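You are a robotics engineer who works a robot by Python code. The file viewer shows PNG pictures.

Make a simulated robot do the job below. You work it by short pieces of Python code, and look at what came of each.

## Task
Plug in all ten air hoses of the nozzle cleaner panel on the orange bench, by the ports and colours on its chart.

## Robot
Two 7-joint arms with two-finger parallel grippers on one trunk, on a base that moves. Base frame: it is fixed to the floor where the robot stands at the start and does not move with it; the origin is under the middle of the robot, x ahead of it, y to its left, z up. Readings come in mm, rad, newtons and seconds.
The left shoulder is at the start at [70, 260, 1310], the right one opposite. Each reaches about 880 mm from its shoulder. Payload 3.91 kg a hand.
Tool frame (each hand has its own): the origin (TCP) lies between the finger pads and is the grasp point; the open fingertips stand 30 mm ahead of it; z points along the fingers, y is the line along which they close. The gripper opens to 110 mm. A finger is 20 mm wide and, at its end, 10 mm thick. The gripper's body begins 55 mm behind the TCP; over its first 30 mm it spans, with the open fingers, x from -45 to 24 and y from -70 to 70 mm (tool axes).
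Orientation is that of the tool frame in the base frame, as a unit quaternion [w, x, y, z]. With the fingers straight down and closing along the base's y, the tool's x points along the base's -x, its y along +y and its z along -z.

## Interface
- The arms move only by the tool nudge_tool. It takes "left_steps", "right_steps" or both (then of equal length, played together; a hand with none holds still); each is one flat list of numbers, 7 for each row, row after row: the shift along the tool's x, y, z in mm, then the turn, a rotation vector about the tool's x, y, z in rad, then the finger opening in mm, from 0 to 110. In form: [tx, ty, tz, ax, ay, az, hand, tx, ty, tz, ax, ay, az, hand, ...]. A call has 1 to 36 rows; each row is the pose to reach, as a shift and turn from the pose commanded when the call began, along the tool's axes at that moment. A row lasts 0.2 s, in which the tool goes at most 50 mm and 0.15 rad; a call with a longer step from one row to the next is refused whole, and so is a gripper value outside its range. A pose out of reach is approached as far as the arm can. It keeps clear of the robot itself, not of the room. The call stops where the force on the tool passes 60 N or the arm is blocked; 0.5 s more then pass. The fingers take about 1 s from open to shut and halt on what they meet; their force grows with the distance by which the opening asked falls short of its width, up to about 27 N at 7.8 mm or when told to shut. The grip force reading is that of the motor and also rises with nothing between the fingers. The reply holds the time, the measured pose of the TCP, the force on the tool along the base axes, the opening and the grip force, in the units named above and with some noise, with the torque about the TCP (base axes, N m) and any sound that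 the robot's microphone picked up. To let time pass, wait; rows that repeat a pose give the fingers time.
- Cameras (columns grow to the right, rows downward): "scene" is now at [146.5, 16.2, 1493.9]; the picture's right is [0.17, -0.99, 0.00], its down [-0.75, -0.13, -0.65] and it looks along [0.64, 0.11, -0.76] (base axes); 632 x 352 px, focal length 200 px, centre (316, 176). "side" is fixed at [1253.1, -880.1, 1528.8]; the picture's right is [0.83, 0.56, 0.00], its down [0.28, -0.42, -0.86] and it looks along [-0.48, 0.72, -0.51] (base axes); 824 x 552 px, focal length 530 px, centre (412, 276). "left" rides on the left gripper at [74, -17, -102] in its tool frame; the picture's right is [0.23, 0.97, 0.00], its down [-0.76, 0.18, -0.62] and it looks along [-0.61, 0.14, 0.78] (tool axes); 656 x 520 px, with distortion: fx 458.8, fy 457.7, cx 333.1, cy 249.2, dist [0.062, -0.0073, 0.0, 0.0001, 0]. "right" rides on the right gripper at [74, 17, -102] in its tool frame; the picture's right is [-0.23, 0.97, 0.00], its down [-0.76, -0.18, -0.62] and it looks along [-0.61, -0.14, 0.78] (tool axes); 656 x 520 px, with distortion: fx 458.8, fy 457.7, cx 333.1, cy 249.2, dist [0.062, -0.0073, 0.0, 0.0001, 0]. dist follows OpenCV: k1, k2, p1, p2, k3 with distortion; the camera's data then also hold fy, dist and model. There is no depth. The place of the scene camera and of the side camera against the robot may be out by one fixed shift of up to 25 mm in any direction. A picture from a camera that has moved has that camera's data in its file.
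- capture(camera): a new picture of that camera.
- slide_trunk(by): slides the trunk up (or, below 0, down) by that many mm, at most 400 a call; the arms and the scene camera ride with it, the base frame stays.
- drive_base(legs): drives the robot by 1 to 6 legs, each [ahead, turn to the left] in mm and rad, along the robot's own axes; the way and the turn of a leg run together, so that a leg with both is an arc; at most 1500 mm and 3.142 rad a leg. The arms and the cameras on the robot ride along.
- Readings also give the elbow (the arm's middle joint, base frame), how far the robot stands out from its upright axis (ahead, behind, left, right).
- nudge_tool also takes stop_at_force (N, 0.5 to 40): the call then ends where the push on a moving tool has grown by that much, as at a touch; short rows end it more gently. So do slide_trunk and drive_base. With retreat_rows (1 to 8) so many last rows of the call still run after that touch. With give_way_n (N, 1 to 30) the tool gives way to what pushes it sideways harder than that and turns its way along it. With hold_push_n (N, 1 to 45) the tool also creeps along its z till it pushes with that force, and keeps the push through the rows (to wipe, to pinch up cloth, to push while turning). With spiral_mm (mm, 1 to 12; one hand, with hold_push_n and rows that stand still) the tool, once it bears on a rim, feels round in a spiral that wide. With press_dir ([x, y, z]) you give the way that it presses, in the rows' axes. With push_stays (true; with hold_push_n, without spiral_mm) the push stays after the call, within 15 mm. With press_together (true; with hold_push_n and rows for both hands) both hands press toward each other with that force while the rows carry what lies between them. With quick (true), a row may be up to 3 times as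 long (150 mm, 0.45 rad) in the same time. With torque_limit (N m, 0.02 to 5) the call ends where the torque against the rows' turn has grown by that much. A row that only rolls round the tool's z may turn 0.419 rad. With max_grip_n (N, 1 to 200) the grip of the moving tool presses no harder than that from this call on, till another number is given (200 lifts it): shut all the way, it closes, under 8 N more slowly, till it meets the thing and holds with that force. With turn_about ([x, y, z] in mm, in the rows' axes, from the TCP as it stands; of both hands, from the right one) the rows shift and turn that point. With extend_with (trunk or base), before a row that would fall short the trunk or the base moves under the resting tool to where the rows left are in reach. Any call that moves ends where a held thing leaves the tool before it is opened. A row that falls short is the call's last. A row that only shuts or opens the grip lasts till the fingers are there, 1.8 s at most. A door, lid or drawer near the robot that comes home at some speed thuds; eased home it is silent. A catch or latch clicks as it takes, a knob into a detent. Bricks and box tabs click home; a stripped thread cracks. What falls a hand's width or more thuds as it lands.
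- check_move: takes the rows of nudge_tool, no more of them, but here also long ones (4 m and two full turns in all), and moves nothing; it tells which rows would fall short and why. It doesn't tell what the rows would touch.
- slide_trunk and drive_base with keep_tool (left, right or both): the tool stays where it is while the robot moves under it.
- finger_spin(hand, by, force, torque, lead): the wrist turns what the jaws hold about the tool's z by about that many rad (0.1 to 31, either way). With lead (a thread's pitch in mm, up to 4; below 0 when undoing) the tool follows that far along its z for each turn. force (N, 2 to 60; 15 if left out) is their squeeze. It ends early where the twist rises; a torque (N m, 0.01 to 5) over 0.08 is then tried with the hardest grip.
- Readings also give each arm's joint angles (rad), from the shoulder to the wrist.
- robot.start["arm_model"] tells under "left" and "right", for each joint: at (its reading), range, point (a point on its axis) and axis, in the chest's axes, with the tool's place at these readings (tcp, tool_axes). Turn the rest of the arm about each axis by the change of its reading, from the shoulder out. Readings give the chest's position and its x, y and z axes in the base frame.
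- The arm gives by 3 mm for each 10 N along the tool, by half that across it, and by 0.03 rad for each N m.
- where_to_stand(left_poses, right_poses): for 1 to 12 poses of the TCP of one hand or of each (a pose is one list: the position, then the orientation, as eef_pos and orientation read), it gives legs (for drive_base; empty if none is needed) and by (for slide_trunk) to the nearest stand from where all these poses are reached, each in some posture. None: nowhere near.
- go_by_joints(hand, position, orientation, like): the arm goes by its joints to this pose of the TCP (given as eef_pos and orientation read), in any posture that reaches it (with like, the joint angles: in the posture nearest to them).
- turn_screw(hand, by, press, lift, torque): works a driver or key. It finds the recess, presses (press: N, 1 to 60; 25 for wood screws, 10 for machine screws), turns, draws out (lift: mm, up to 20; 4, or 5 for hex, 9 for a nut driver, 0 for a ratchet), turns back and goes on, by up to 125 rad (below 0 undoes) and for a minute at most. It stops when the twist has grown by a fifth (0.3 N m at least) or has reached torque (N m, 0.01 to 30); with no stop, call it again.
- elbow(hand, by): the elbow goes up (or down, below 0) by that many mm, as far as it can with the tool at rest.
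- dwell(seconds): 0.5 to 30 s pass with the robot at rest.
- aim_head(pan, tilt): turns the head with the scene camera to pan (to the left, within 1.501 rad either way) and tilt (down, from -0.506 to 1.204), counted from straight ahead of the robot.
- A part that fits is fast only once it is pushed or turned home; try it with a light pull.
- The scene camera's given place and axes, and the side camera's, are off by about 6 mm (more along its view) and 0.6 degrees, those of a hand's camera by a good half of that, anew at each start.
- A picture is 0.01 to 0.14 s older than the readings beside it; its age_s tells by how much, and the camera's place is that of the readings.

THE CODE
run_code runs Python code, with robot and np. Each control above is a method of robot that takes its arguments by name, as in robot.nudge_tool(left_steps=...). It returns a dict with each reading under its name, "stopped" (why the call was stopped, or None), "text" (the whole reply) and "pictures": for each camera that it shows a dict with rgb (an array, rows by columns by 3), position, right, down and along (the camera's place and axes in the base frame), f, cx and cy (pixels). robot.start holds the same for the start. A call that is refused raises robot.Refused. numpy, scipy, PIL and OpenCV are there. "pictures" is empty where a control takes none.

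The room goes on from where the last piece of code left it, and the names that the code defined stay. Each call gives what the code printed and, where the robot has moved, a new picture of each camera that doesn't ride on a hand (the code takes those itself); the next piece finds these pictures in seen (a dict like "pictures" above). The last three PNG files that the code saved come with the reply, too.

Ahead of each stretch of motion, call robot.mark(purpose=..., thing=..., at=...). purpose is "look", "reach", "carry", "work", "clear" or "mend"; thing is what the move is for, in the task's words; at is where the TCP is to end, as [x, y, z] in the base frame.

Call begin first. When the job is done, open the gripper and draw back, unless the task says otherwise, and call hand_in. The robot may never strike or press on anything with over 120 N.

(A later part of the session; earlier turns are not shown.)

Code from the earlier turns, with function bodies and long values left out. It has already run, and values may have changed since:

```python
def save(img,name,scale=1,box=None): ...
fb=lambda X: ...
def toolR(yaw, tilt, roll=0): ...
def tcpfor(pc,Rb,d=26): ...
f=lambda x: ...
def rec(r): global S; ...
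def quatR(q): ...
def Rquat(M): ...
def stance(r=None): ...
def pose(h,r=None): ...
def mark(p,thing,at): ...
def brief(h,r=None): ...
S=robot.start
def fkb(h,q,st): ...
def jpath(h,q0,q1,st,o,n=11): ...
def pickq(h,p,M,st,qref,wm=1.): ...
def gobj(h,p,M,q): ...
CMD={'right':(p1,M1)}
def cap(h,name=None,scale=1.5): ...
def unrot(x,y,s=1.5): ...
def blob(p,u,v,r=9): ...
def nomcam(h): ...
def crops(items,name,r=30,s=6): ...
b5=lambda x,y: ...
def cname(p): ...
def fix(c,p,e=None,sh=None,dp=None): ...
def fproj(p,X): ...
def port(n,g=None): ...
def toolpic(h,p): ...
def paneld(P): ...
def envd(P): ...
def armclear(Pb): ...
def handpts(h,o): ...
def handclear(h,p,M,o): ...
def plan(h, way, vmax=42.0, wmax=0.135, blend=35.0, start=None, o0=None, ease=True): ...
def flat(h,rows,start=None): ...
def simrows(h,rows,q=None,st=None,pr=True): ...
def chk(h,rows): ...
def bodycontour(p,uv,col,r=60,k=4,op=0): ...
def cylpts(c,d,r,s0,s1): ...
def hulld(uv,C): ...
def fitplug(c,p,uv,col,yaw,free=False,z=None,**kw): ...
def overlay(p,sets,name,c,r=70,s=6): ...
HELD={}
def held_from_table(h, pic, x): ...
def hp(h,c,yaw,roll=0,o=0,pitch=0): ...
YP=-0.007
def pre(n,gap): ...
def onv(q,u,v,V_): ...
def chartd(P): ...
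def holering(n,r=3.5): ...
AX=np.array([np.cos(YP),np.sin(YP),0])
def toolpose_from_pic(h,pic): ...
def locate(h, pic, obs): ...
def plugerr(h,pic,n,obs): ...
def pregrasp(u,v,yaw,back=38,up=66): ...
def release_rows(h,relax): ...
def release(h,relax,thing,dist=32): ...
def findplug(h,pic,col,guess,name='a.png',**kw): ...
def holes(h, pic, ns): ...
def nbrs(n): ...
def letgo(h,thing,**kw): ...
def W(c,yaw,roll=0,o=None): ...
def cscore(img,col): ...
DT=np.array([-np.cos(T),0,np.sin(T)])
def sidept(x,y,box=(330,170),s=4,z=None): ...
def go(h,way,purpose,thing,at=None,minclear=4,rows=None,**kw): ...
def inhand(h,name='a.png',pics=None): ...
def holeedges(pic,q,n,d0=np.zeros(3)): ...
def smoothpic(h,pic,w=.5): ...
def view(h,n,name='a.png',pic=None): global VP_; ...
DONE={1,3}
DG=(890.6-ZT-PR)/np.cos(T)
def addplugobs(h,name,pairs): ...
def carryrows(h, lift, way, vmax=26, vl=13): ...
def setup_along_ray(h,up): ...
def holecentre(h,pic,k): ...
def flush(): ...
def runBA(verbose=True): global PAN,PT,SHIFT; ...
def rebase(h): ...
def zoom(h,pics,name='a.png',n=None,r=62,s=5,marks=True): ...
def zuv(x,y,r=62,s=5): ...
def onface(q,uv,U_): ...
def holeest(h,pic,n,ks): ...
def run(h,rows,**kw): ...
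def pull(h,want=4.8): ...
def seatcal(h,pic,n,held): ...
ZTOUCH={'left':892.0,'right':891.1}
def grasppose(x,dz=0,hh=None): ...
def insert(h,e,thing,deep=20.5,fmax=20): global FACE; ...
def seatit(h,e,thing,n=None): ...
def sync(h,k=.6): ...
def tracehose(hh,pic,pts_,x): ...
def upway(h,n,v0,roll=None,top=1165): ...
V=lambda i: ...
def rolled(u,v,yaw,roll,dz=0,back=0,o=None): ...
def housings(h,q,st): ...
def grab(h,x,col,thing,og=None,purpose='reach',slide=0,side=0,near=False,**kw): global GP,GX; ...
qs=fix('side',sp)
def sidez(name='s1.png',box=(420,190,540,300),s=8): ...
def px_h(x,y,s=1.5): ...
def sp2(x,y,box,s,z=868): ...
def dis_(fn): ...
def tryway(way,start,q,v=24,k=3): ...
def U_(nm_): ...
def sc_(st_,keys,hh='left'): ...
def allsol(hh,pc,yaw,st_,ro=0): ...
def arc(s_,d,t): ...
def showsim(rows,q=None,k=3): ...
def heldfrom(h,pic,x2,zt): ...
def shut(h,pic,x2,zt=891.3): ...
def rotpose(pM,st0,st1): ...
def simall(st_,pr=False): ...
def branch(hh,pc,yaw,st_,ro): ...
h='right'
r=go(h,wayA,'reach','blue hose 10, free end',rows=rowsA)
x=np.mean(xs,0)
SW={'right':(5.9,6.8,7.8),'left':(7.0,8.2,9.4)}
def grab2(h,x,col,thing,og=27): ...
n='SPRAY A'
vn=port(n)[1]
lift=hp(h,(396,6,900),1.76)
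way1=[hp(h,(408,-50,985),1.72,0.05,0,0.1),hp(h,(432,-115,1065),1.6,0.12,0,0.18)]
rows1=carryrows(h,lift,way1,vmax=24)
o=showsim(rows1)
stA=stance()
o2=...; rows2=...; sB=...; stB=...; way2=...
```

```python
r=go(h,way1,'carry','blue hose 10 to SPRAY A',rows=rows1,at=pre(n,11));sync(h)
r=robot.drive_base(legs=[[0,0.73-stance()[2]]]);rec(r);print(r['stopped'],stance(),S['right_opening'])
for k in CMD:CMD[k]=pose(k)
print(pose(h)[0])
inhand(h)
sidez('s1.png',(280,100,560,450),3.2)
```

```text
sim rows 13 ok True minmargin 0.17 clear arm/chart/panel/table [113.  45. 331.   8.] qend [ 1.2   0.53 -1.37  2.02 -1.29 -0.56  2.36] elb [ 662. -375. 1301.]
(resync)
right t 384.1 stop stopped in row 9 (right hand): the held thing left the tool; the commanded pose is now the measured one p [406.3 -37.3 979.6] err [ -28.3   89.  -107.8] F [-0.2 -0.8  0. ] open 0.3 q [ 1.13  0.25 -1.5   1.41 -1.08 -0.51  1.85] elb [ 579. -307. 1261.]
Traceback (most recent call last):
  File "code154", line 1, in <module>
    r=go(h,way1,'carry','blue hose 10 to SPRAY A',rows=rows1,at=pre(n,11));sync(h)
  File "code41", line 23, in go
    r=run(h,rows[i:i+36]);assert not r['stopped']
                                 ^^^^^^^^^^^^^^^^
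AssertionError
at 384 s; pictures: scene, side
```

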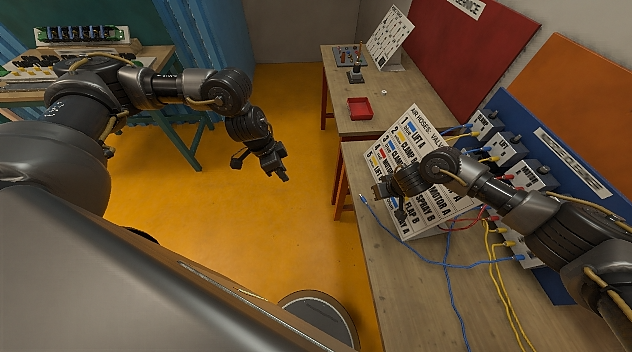

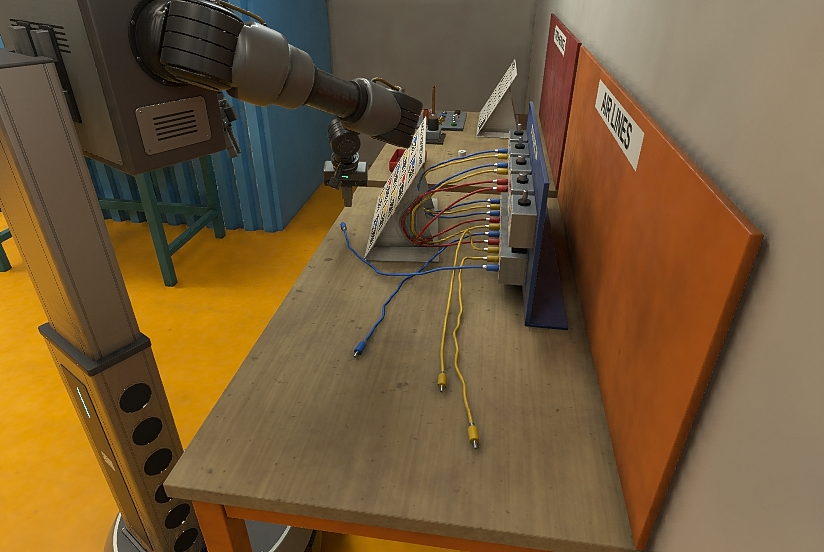

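```python
sync(h)
import types
dep={'T','DT','UT','DG','AX','BACK','ZTOUCH','UOFF'}
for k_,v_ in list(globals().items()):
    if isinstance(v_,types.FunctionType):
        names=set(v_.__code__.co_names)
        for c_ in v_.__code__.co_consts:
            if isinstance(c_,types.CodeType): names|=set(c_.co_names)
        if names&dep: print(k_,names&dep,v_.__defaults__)
print(AX,DG)
print(dis_(hp));print(dis_(W));print(dis_(pregrasp));print(dis_(tcpfor));print(dis_(letgo));print(dis_(release_rows))
sidez('s1.png',(320,190,440,310),8)
```

```text
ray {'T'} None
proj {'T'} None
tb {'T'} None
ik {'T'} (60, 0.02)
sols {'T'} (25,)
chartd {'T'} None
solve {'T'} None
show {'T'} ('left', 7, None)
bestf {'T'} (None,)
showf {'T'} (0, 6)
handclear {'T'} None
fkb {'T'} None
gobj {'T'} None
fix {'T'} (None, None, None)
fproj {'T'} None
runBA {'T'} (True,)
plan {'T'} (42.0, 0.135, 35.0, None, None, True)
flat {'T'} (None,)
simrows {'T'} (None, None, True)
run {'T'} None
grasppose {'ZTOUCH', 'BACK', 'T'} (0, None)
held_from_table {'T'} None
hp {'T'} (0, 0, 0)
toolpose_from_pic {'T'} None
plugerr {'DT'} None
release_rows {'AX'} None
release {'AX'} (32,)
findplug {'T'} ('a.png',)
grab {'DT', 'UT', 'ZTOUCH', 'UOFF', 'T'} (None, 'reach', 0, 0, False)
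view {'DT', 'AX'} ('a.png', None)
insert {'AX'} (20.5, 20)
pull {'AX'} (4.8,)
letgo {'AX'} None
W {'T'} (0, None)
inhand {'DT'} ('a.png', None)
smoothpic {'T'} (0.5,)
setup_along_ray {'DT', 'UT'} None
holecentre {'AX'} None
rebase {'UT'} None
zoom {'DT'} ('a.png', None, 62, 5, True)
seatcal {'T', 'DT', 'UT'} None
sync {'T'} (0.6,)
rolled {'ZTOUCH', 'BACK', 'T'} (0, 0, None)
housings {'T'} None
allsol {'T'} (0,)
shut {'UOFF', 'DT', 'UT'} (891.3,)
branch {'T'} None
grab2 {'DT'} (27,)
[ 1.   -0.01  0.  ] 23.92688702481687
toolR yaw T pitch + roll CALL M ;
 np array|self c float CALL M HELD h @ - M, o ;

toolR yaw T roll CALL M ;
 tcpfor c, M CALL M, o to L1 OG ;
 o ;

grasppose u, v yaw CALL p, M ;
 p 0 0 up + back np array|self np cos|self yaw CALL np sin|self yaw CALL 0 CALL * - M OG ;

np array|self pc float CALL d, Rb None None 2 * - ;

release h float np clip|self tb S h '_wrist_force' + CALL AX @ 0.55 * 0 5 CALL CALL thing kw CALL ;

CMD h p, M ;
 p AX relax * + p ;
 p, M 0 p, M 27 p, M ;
at 384 s; pictures: s1.png
```

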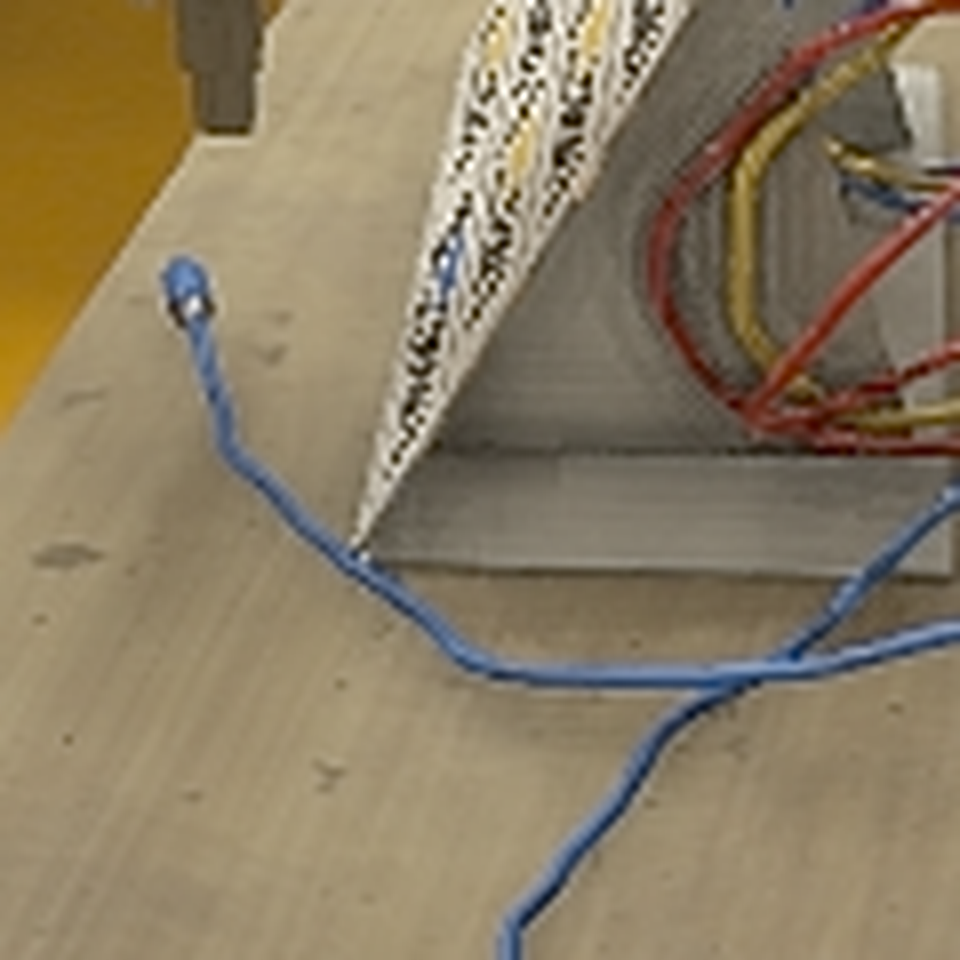

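```python
Mx=toolR(YP,np.radians(16),-0.15);px=np.array([803.3,-43.5,1069.9])
def cr(Xb): return np.round((fproj(qs,fb(Xb))[0]-[280,100])*3.2)
print('fingertip',cr(px+Mx@[0,-17,30]),'body bottom near',cr(px+Mx@[-24,-70,-55]),cr(px+Mx@[24,-70,-55]))
for k in (55,65,75,85,95,105,115): print(k,cr(px+Mx@[-45,-27,-k]),cr(px+Mx@[-45,27,-k]))
for z_ in (1112,1125,1138): print('knob',z_,cr([849,-71,z_]),cr([849,-197,z_]),cr([849,-322,z_]))
a_=sidept(185,283,(320,190),8);b_=sidept(205,350,(320,190),8);print(a_,b_,np.arctan2(*(a_-b_)[[1,0]]))
ims=[robot.capture(camera='scene')['pictures']['scene']['rgb'].astype(float) for _ in range(4)]
im=np.mean(ims,0);im=(255*(im/255)**0.55).astype(np.uint8)
save(im,'s2.png',7,(330,130,460,250))
```

```text
fingertip [707. 269.] body bottom near [718. 165.] [653. 180.]
55 [745. 149.] [743. 139.]
65 [743. 136.] [741. 126.]
75 [740. 123.] [739. 113.]
85 [738. 109.] [736. 101.]
95 [735.  96.] [734.  88.]
105 [733.  82.] [731.  75.]
115 [730.  69.] [729.  61.]
knob 1112 [766. 189.] [771. 247.] [777. 316.]
knob 1125 [768. 172.] [773. 229.] [779. 297.]
knob 1138 [769. 155.] [775. 211.] [782. 277.]
[374.91   8.22 867.6 ] [395.74 -43.86 867.6 ] 1.9512586853482605
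at 384 s; pictures: s2.png
```

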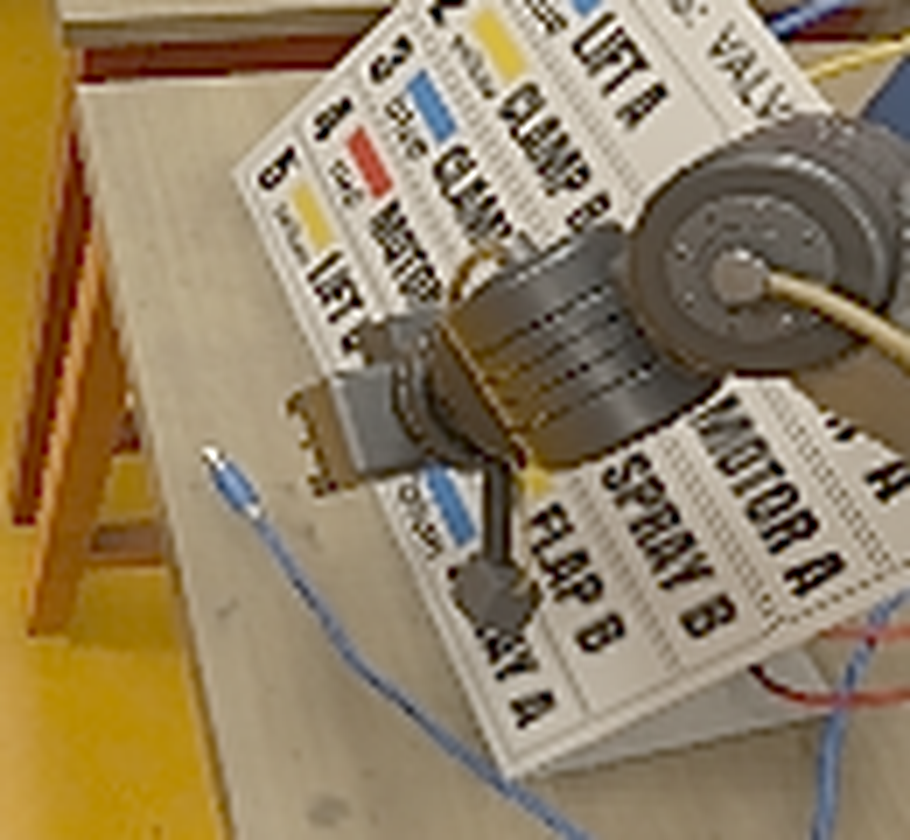

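```python
T=np.radians(11);DT=np.array([-np.cos(T),0,np.sin(T)]);UT=np.array([-np.sin(T),0,-np.cos(T)])
SW={'right':(3.7,4.6,5.6),'left':(4.9,5.8,7.0)};BACK=0.3
x0=np.array([376,3,2.02])
way=[pregrasp(*x0,back=30,up=52)]
rows=plan(h,way,vmax=18)
o=showsim(rows,k=1)
r=go(h,way,'mend','blue hose 10: pick up the fallen plug',rows=rows)
sync(h)
PG=cap(h,'r0.png');x=findplug(h,PG,'blue',x0);print(x)
```

```text
sim rows 4 ok True minmargin 0.35 clear arm/chart/panel/table [114.  61. 353.  51.] qend [ 1.16  0.08 -1.61  1.11 -1.11 -0.33  1.54] elb [ 531. -267. 1266.]
0 [404. -36. 973.] [ 1.13  0.22 -1.52  1.37 -1.09 -0.48  1.8 ] True [114.  76. 353.  81.]
1 [398. -32. 960.] [ 1.15  0.17 -1.55  1.27 -1.1  -0.42  1.69] True [117.  70. 356.  68.]
2 [393. -29. 946.] [ 1.16  0.1  -1.6   1.15 -1.11 -0.35  1.57] True [125.  63. 360.  55.]
3 [391. -28. 942.] [ 1.16  0.08 -1.61  1.11 -1.11 -0.33  1.54] True [128.  61. 362.  51.]
sim rows 4 ok True minmargin 0.35 clear arm/chart/panel/table [114.  61. 353.  51.] qend [ 1.16  0.08 -1.61  1.11 -1.11 -0.33  1.54] elb [ 531. -267. 1266.]
right t 385.2 stop None p [390.8 -29.3 942. ] err [-0.2 -1.1 -0.3] F [-0.2 -0.9  0.8] open 29.3 q [ 1.16  0.07 -1.6   1.1  -1.11 -0.34  1.52] elb [ 527. -271. 1266.]
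plug [378.27   2.37   1.94] rms 0.45
[378.27   2.37   1.94]
at 385 s; pictures: scene, side, r0.png, a.png
```

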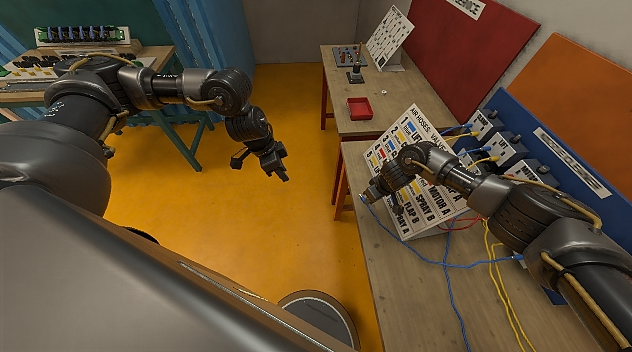

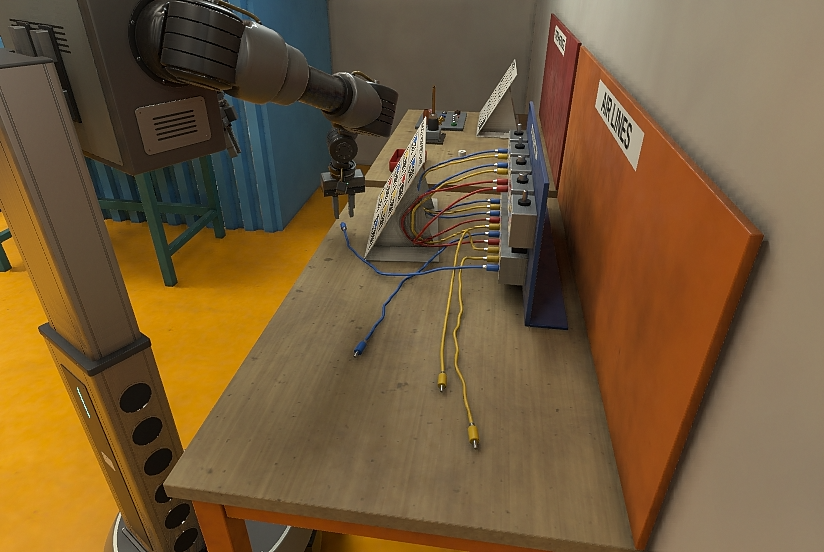

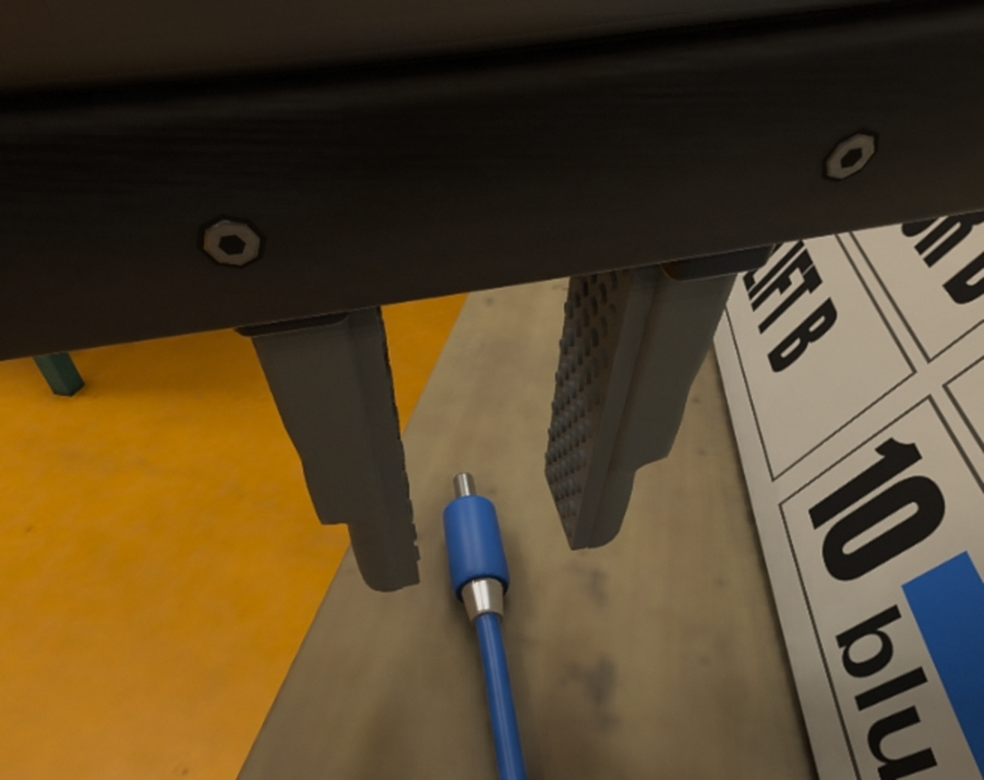

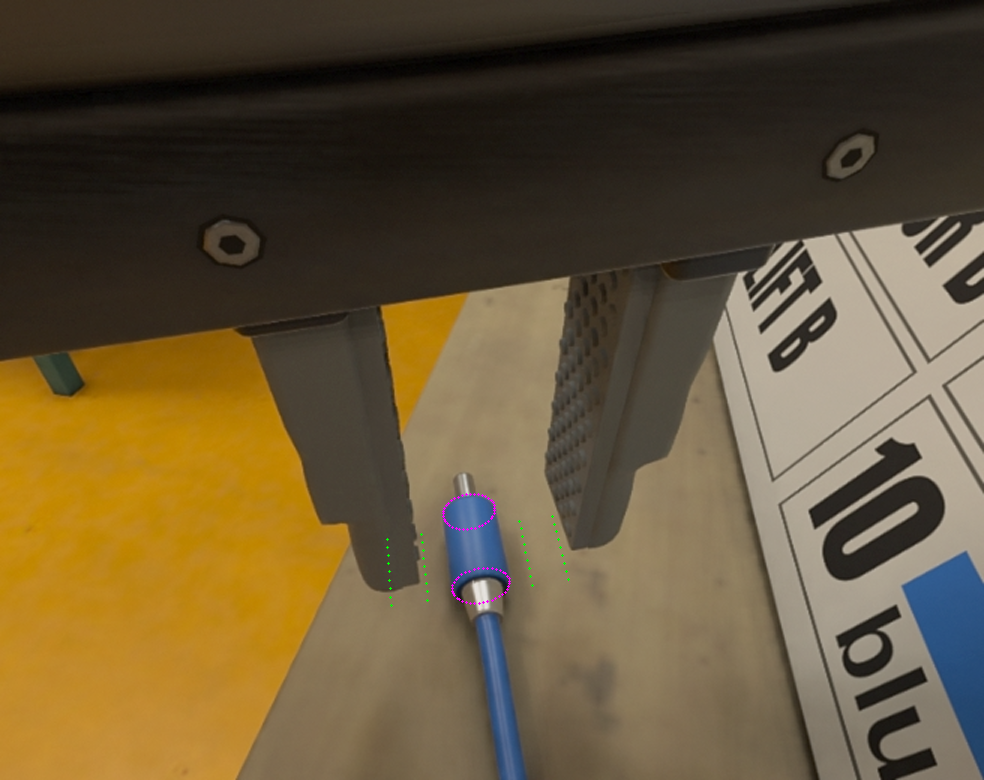

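```python
_mark=mark
mark=lambda p,t,a:_mark('mend',t,a)
x2=grab2(h,x,'blue','blue hose 10: pick up the fallen plug');print(HELD)
mark=_mark
```

```text
sim rows 5 ok True minmargin 0.32 clear arm/chart/panel/table [120.  51. 366.  -1.] qend [ 1.09 -0.08 -1.66  0.73 -0.98 -0.26  1.41] elb [ 468. -254. 1244.]
right t 386.4 stop None p [382.   -1.9 891. ] err [2.  0.1 0.7] F [ 1.2 -1.5  2.6] open 27.3 q [ 1.09 -0.08 -1.64  0.72 -0.99 -0.26  1.4 ] elb [ 469. -255. 1246.]
plug [378.15   1.07   1.95] rms 0.92
in tool [-1.44  1.7  24.93] s 6.17
shift 1.567738089603278
right t 387.2 stop None p [380.9  -1.9 892.8] err [ 1.5 -1.3  2.5] F [-0.5 -1.8  3.7] open 27.1 q [ 1.09 -0.09 -1.64  0.72 -0.99 -0.26  1.4 ] elb [ 466. -253. 1244.]
plug [377.65   2.62   1.95] rms 0.75
in tool [ 0.08  1.09 24.64] s 4.63
right t 388.0 stop None p [380.8  -1.8 892.9] err [ 1.3 -1.2  2.6] F [ 0.1 -1.6  3.6] open 13.7 q [ 1.09 -0.09 -1.64  0.72 -0.99 -0.26  1.4 ] elb [ 467. -251. 1245.]
{'right': array([ 0.08, -0.4 , 24.64]), 'left': array([-0.08,  0.  , 25.93])}
at 388 s; pictures: scene, side, b.png, a.png
```

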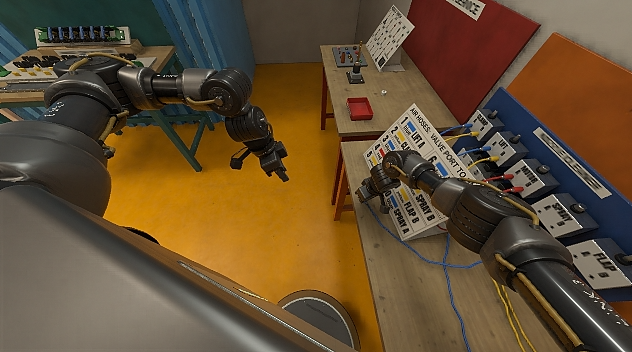

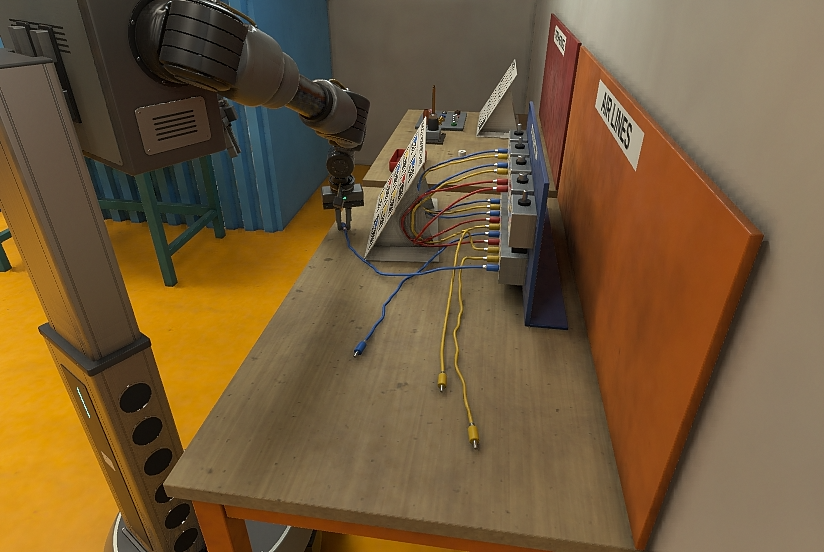

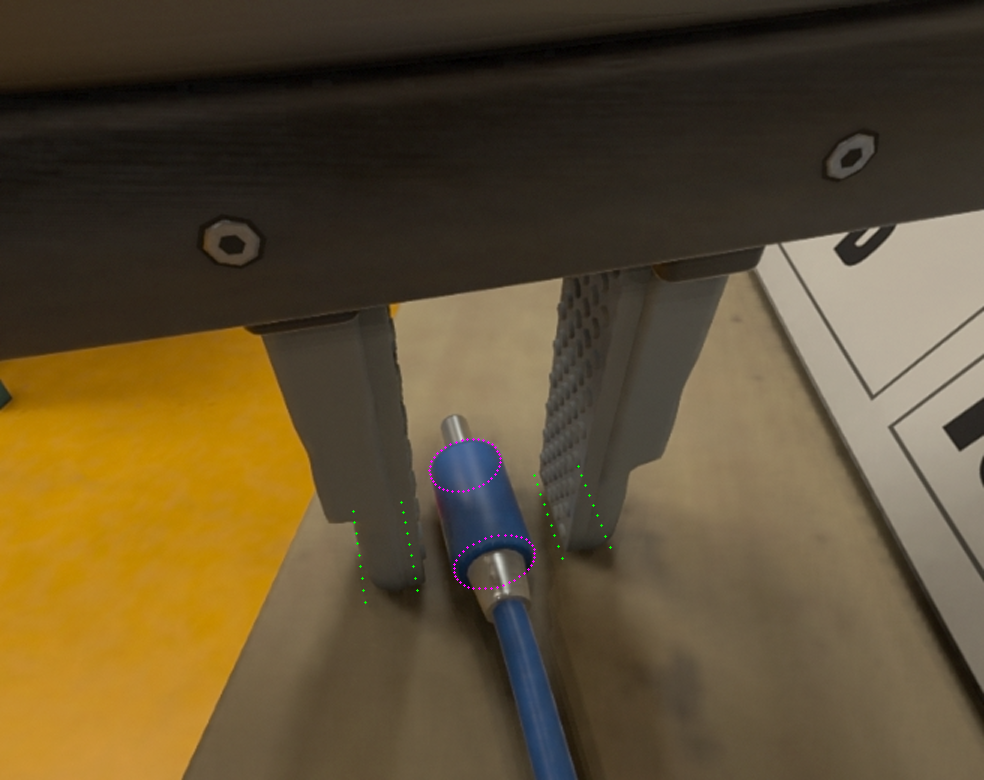

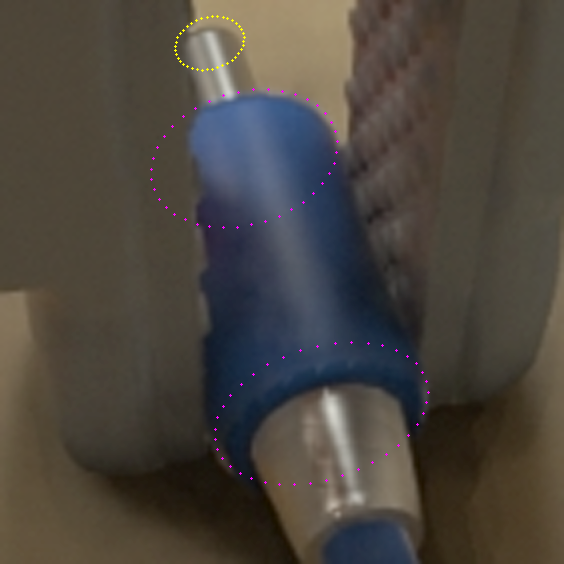

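```python
lift=hp(h,(380,-1,900),1.94)
way1=[hp(h,(398,-40,985),1.85,0.05,0,0.12),hp(h,(432,-110,1065),1.65,0.12,0,0.22)]
rows1=carryrows(h,lift,way1,vmax=22);o=showsim(rows1)
stA=stance()
def way2f(): return [hp(h,(565,-268,1100),1.18,0.2,0,0.22),hp(h,(670,-278,1128),0.85,0.25,0,0.18),hp(h,(742,-228,1130),0.48,0.25,0,0.1),hp(h,(768,vn-8,1095),0.16,0.25,0,0.03),hp(h,pre(n,11)+[0,1,0],YP,0.25)]
for hd_ in (0.75,0.82):
    stB=(stA[0],stA[1],hd_,stA[3]);sB=rotpose(rows1[-1][:2],stA,stB)
    rows2=plan(h,way2f()+[hp(h,pre(n,-20)+[0,1,0],YP,0.25)],vmax=24,start=sB,o0=0)
    o2=simrows(h,rows2,q=o[-1][0],st=stB)
    for i,oo in enumerate(o2):
        if i%3==0 or i>len(o2)-4: print(i,np.round(rows2[i][0]),np.round(oo[0],2),oo[1],np.round(oo[2:]))
r=go(h,way1,'carry','blue hose 10 to SPRAY A',rows=rows1,at=pre(n,11));sync(h)
inhand(h)
sidez('s1.png',(280,100,560,450),3.2)
```

```text
sim rows 14 ok True minmargin 0.13 clear arm/chart/panel/table [125.  57. 328.   9.] qend [ 1.2   0.51 -1.33  1.96 -1.34 -0.49  2.28] elb [ 656. -367. 1299.]
0 [380.  -2. 900.] [ 1.1  -0.07 -1.63  0.77 -1.01 -0.28  1.43] True [125.  57. 371.   9.]
3 [384. -11. 935.] [ 1.13  0.03 -1.58  0.99 -1.08 -0.35  1.54] True [134.  71. 369.  43.]
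6 [396. -37. 988.] [ 1.16  0.19 -1.48  1.34 -1.17 -0.42  1.75] True [125.  88. 360.  96.]
9 [ 414.  -74. 1038.] [ 1.17  0.35 -1.4   1.66 -1.25 -0.47  2.  ] True [142. 101. 342. 146.]
12 [ 433. -114. 1082.] [ 1.19  0.49 -1.34  1.92 -1.33 -0.49  2.25] True [171. 111. 329. 189.]
13 [ 435. -120. 1087.] [ 1.2   0.51 -1.33  1.96 -1.34 -0.49  2.28] True [173. 112. 328. 195.]
sim rows 18 ok True minmargin 0.07 clear arm/chart/panel/table [ 68.  58. -12. 176.] qend [ 1.37  0.21 -1.36  0.49 -1.15 -0.26  2.52] elb [ 633. -434. 1350.]
0 [ 542. -247. 1094.] [ 1.2   0.53 -1.32  1.98 -1.34 -0.48  2.32] True [194.  77. 229. 202.]
3 [ 588. -280. 1128.] [ 1.24  0.68 -1.25  2.04 -1.36 -0.39  2.47] True [231. 102. 193. 235.]
6 [ 655. -285. 1146.] [ 1.28  0.74 -1.21  1.89 -1.37 -0.33  2.51] True [217. 109. 141. 253.]
9 [ 715. -253. 1152.] [ 1.34  0.64 -1.23  1.59 -1.39 -0.34  2.6 ] True [184. 112.  94. 259.]
12 [ 755. -204. 1130.] [ 1.37  0.46 -1.27  1.19 -1.36 -0.37  2.69] True [149. 105.  52. 237.]
15 [ 786. -179. 1076.] [ 1.34  0.3  -1.32  0.78 -1.22 -0.36  2.67] True [ 95.  58.  16. 183.]
16 [ 808. -177. 1069.] [ 1.36  0.24 -1.35  0.57 -1.16 -0.29  2.56] True [ 74.  69.  -5. 176.]
17 [ 814. -177. 1069.] [ 1.37  0.21 -1.36  0.49 -1.15 -0.26  2.52] True [ 68.  75. -12. 176.]
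sim rows 19 ok True minmargin 0.06 clear arm/chart/panel/table [ 68.  58. -12. 176.] qend [ 1.34  0.39 -1.32  0.73 -1.19 -0.32  2.64] elb [ 662. -452. 1342.]
0 [ 523. -218. 1092.] [ 1.2   0.53 -1.32  1.99 -1.34 -0.48  2.32] True [178.  65. 247. 199.]
3 [ 562. -270. 1119.] [ 1.21  0.72 -1.26  2.13 -1.36 -0.43  2.49] True [217.  99. 213. 226.]
6 [ 627. -284. 1139.] [ 1.24  0.82 -1.22  2.04 -1.36 -0.35  2.55] True [226. 104. 162. 246.]
9 [ 693. -269. 1151.] [ 1.3   0.8  -1.2   1.81 -1.38 -0.33  2.62] True [196. 112. 114. 258.]
12 [ 744. -223. 1143.] [ 1.35  0.64 -1.24  1.45 -1.4  -0.36  2.72] True [163. 112.  63. 250.]
15 [ 773. -183. 1096.] [ 1.33  0.47 -1.28  1.06 -1.3  -0.39  2.79] True [116.  67.  32. 203.]
16 [ 786. -179. 1077.] [ 1.32  0.44 -1.3   0.94 -1.25 -0.38  2.76] True [ 96.  58.  16. 184.]
17 [ 807. -177. 1069.] [ 1.33  0.4  -1.32  0.78 -1.2  -0.34  2.67] True [ 74.  69.  -5. 176.]
18 [ 814. -177. 1069.] [ 1.34  0.39 -1.32  0.73 -1.19 -0.32  2.64] True [ 68.  75. -12. 176.]
sim rows 14 ok True minmargin 0.13 clear arm/chart/panel/table [125.  57. 328.   9.] qend [ 1.2   0.51 -1.33  1.96 -1.34 -0.49  2.28] elb [ 656. -367. 1299.]
right t 391.3 stop None p [ 435.5 -119.7 1088.1] err [ 0.4 -0.1  0.6] F [ 0.8  1.  -0.3] open 13.9 q [ 1.31  0.52 -1.51  1.97 -1.21 -0.45  2.32] elb [ 666. -360. 1333.]
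at 391 s; pictures: scene, side, a.png, s1.png
```

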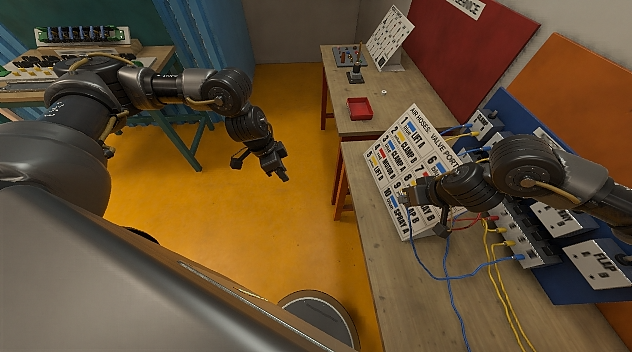

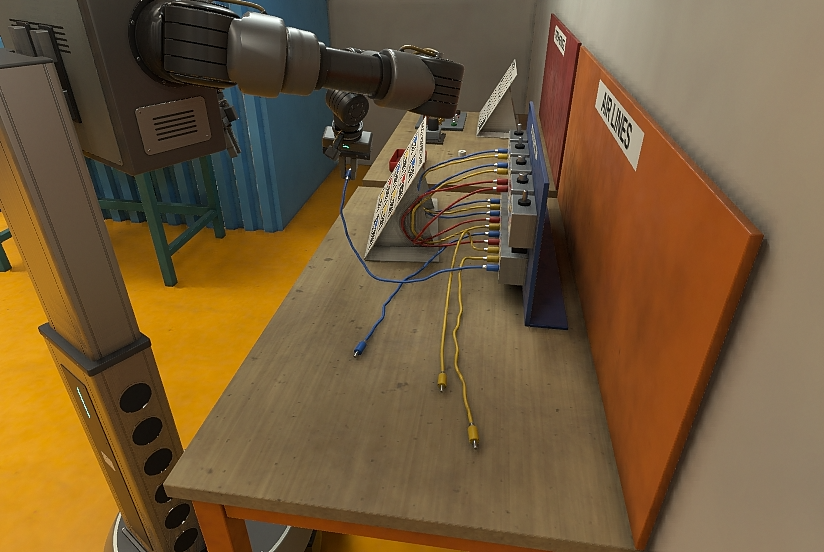

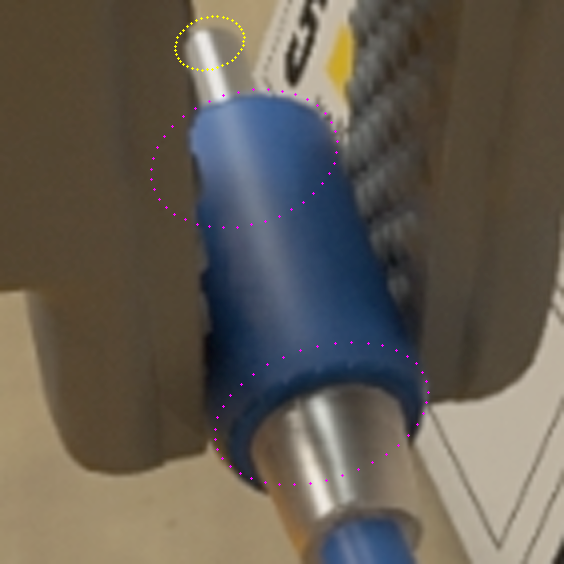

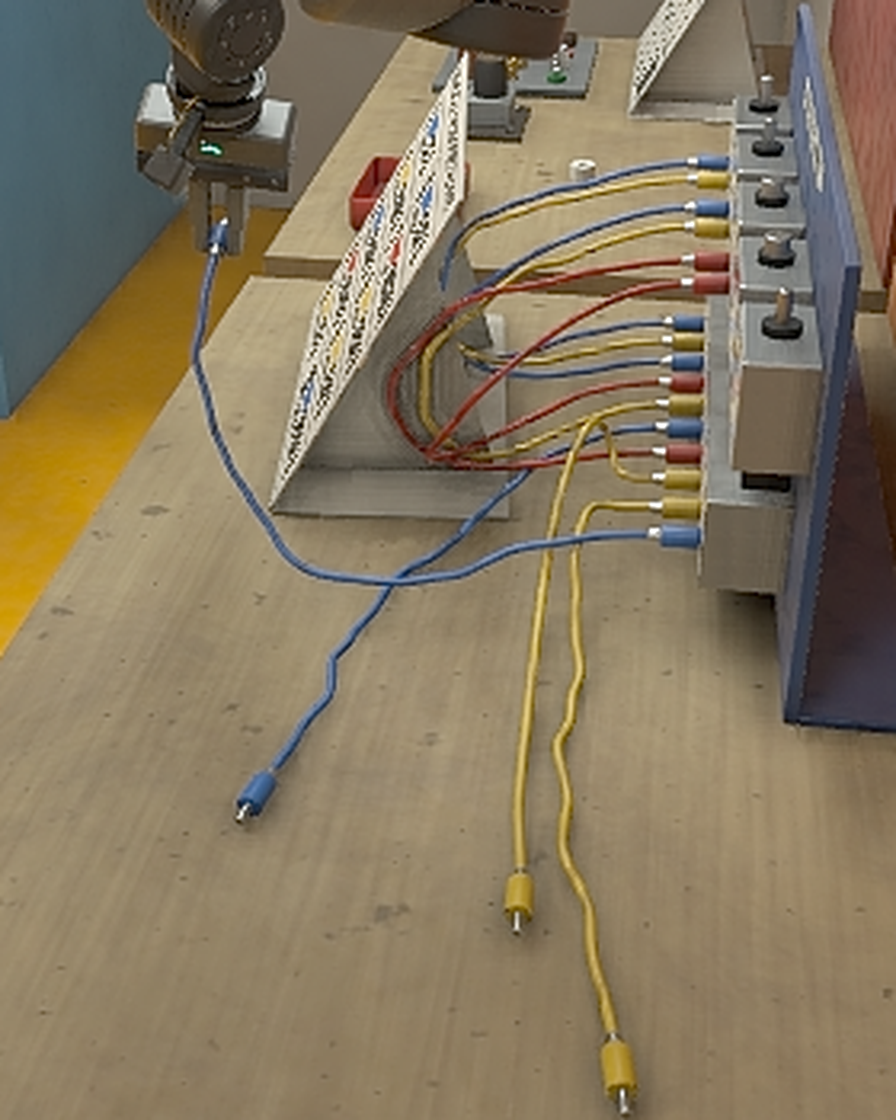

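```python
mark('carry','blue hose 10 to SPRAY A',pre(n,11))
r=robot.drive_base(legs=[[0,0.80-stance()[2]]]);rec(r);print(r['stopped'],stance(),S['right_opening'])
for k in CMD:CMD[k]=pose(k)
assert S['right_opening']>10
way2=way2f()
rows2=plan(h,way2,vmax=23);o=showsim(rows2)
r=go(h,way2,'carry','blue hose 10 to SPRAY A',rows=rows2);sync(h)
e=view(h,n);print(e)
sidez('s1.png',(420,100,560,300),5)
```

```text
None (np.float64(99.14285612005399), np.float64(-505.11922758924777), np.float64(0.8017224124901113), np.float64(1419.0)) 13.9
sim rows 19 ok True minmargin 0.15 clear arm/chart/panel/table [ 94.  50.  19. 176.] qend [ 1.37  0.4  -1.48  0.92 -1.17 -0.27  2.85] elb [ 666. -464. 1350.]
0 [ 527. -224. 1092.] [ 1.31  0.54 -1.5   1.99 -1.21 -0.44  2.34] True [180.  66. 242. 199.]
3 [ 563. -271. 1119.] [ 1.34  0.72 -1.46  2.12 -1.22 -0.4   2.5 ] True [222.  99. 213. 226.]
6 [ 623. -284. 1138.] [ 1.37  0.81 -1.42  2.04 -1.23 -0.33  2.55] True [223. 103. 166. 245.]
9 [ 685. -275. 1151.] [ 1.41  0.81 -1.41  1.85 -1.25 -0.28  2.62] True [200. 112. 119. 258.]
12 [ 736. -235. 1149.] [ 1.45  0.67 -1.42  1.53 -1.29 -0.27  2.73] True [171. 115.  72. 256.]
15 [ 765. -189. 1113.] [ 1.42  0.49 -1.45  1.16 -1.26 -0.28  2.84] True [132.  83.  43. 220.]
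18 [ 783. -177. 1069.] [ 1.37  0.4  -1.48  0.92 -1.17 -0.27  2.85] True [ 94.  50.  19. 176.]
sim rows 19 ok True minmargin 0.15 clear arm/chart/panel/table [ 94.  50.  19. 176.] qend [ 1.37  0.4  -1.48  0.92 -1.17 -0.27  2.85] elb [ 666. -464. 1350.]
right t 397.3 stop None p [ 784.7 -177.3 1069.5] err [ 1.2 -0.3  0.8] F [-0.4 -0.3 -0.9] open 13.6 q [ 1.36  0.41 -1.46  0.93 -1.18 -0.29  2.85] elb [ 668. -467. 1348.]
reading-cmd [ 1.16 -0.56 -0.09]
edges {'SPRAY A': 24}
shift [ 0.19 -0.19  0.21 -0.04] tip->hole [ 9.53 -0.55 -0.58] axis [1.0, -0.011, 0.004]
[ 9.53 -0.55 -0.58]
at 397 s; pictures: scene, side, a.png, s1.png
```

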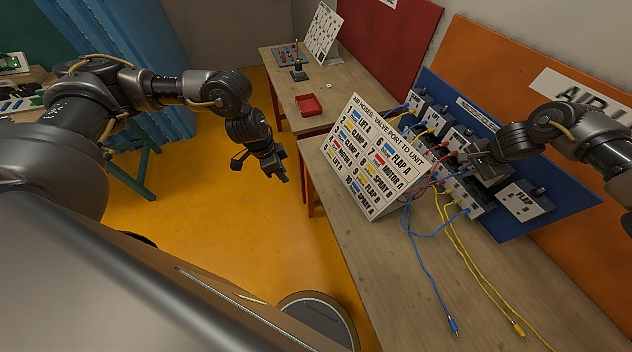

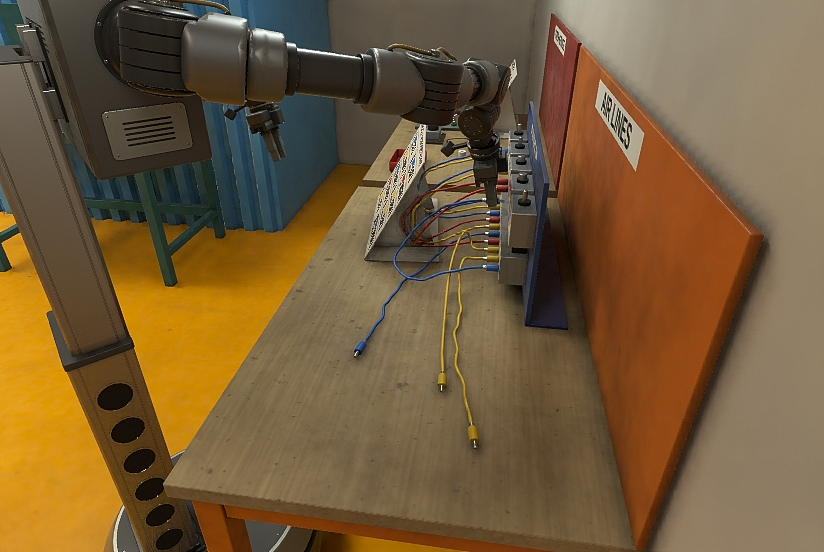

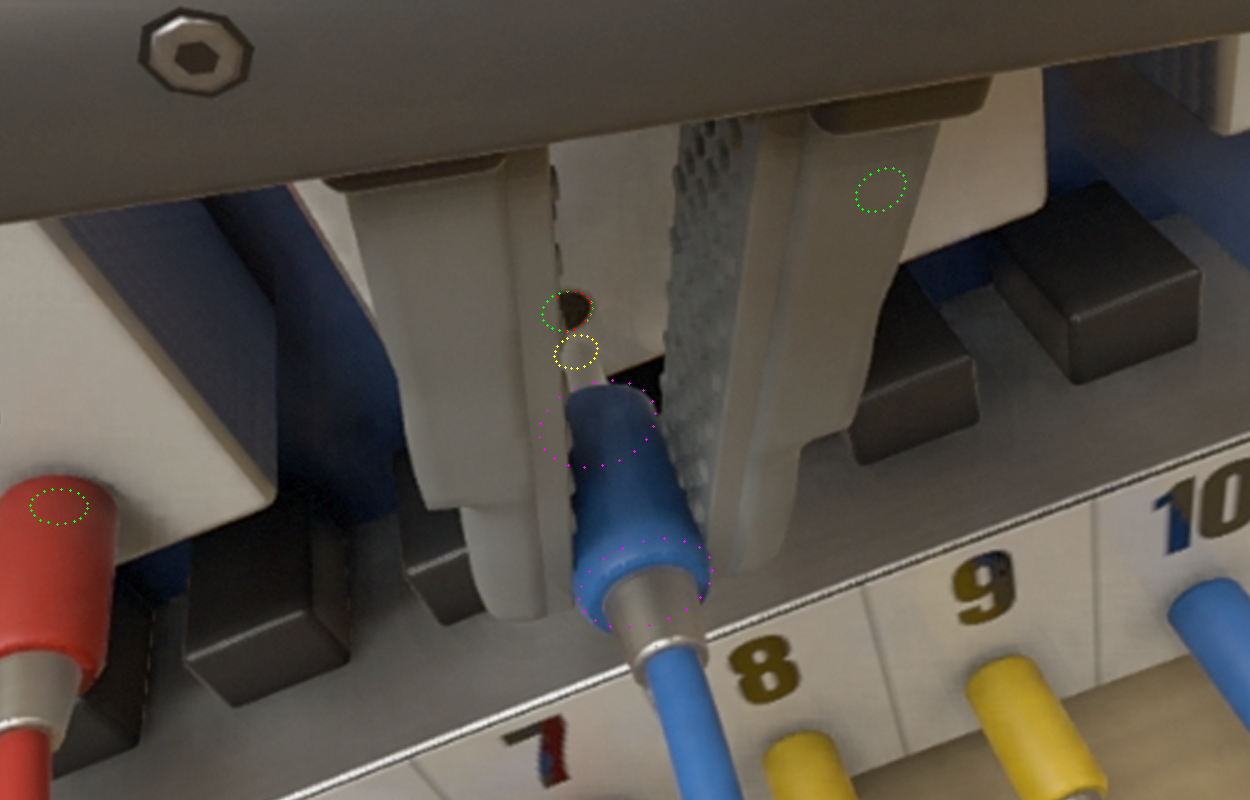

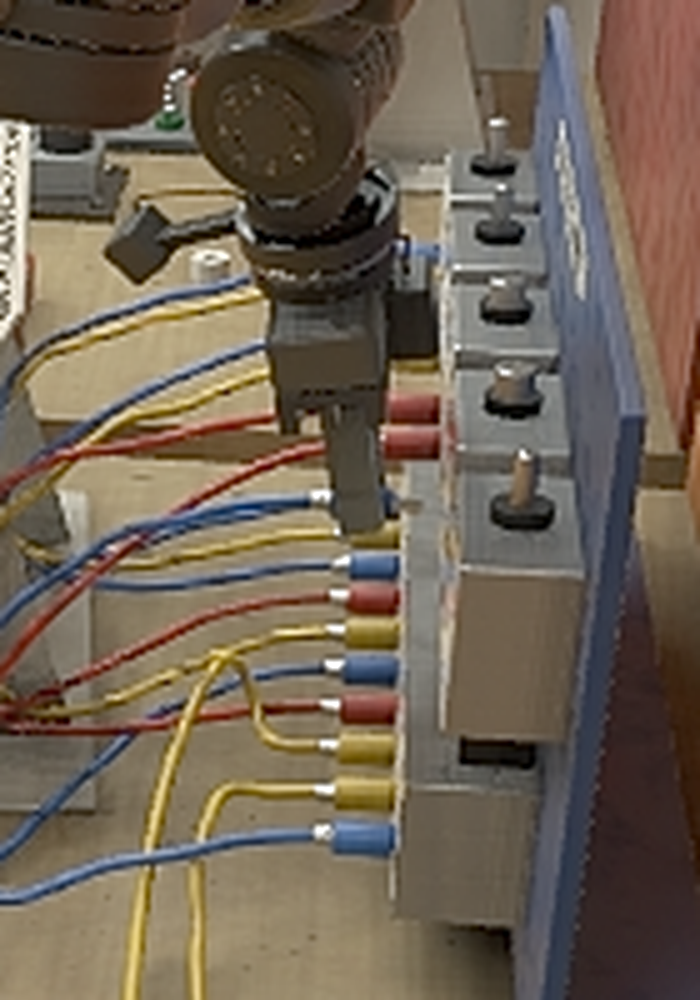

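```python
ok=seatit(h,e+[0,0,0.6],'blue hose 10 at SPRAY A',n);print(ok,DONE)
PG=cap(h,'r0.png')
sidez('s1.png',(420,100,560,300),5)
```

```text
right t 399.1 stop None p [ 799.6 -178.6 1071. ] err [-1.4 -0.8  1.7] F [-3.1 -0.1  1.7] open 13.9 q [ 1.37  0.39 -1.47  0.85 -1.16 -0.26  2.79] elb [ 666. -461. 1354.]
depth [ 5.64 -0.81  1.69]
right t 400.4 stop None p [ 808.8 -179.6 1070.2] err [-5.6 -1.6  0.9] F [-12.3  -3.3  -0.1] open 13.9 q [ 1.38  0.37 -1.48  0.76 -1.15 -0.21  2.73] elb [ 662. -451. 1356.]
{'heard': 'snap'}
depth [14.92 -1.77  0.89] heard snap
right t 401.2 stop None p [ 808.3 -179.6 1069.7] err [ 3.9 -1.7  0.4] F [5.6 1.  2.1] open 13.9 q [ 1.37  0.39 -1.47  0.82 -1.15 -0.25  2.76] elb [ 666. -460. 1352.]
pull 5.6 N, moved -0.5 mm
HOLDS
SPRAY A ['SPRAY B'] shift [ 0.23 -1.36  0.57] hole-held: s 13.78 up -0.97 y 0.15
SPRAY A ['SPRAY B'] shift [ 0. -0.  0.] hole-held: s 13.53 up -1.85 y 1.32
True {1, 2, 3, 4, 'CLAMP B', 5, 7, 8, 9, 6, 'MOTOR A', 10, 'MOTOR B', 'LIFT A', 'LIFT B', 'CLAMP A', 'SPRAY A'}
at 401 s; pictures: scene, side, r0.png, s1.png
```

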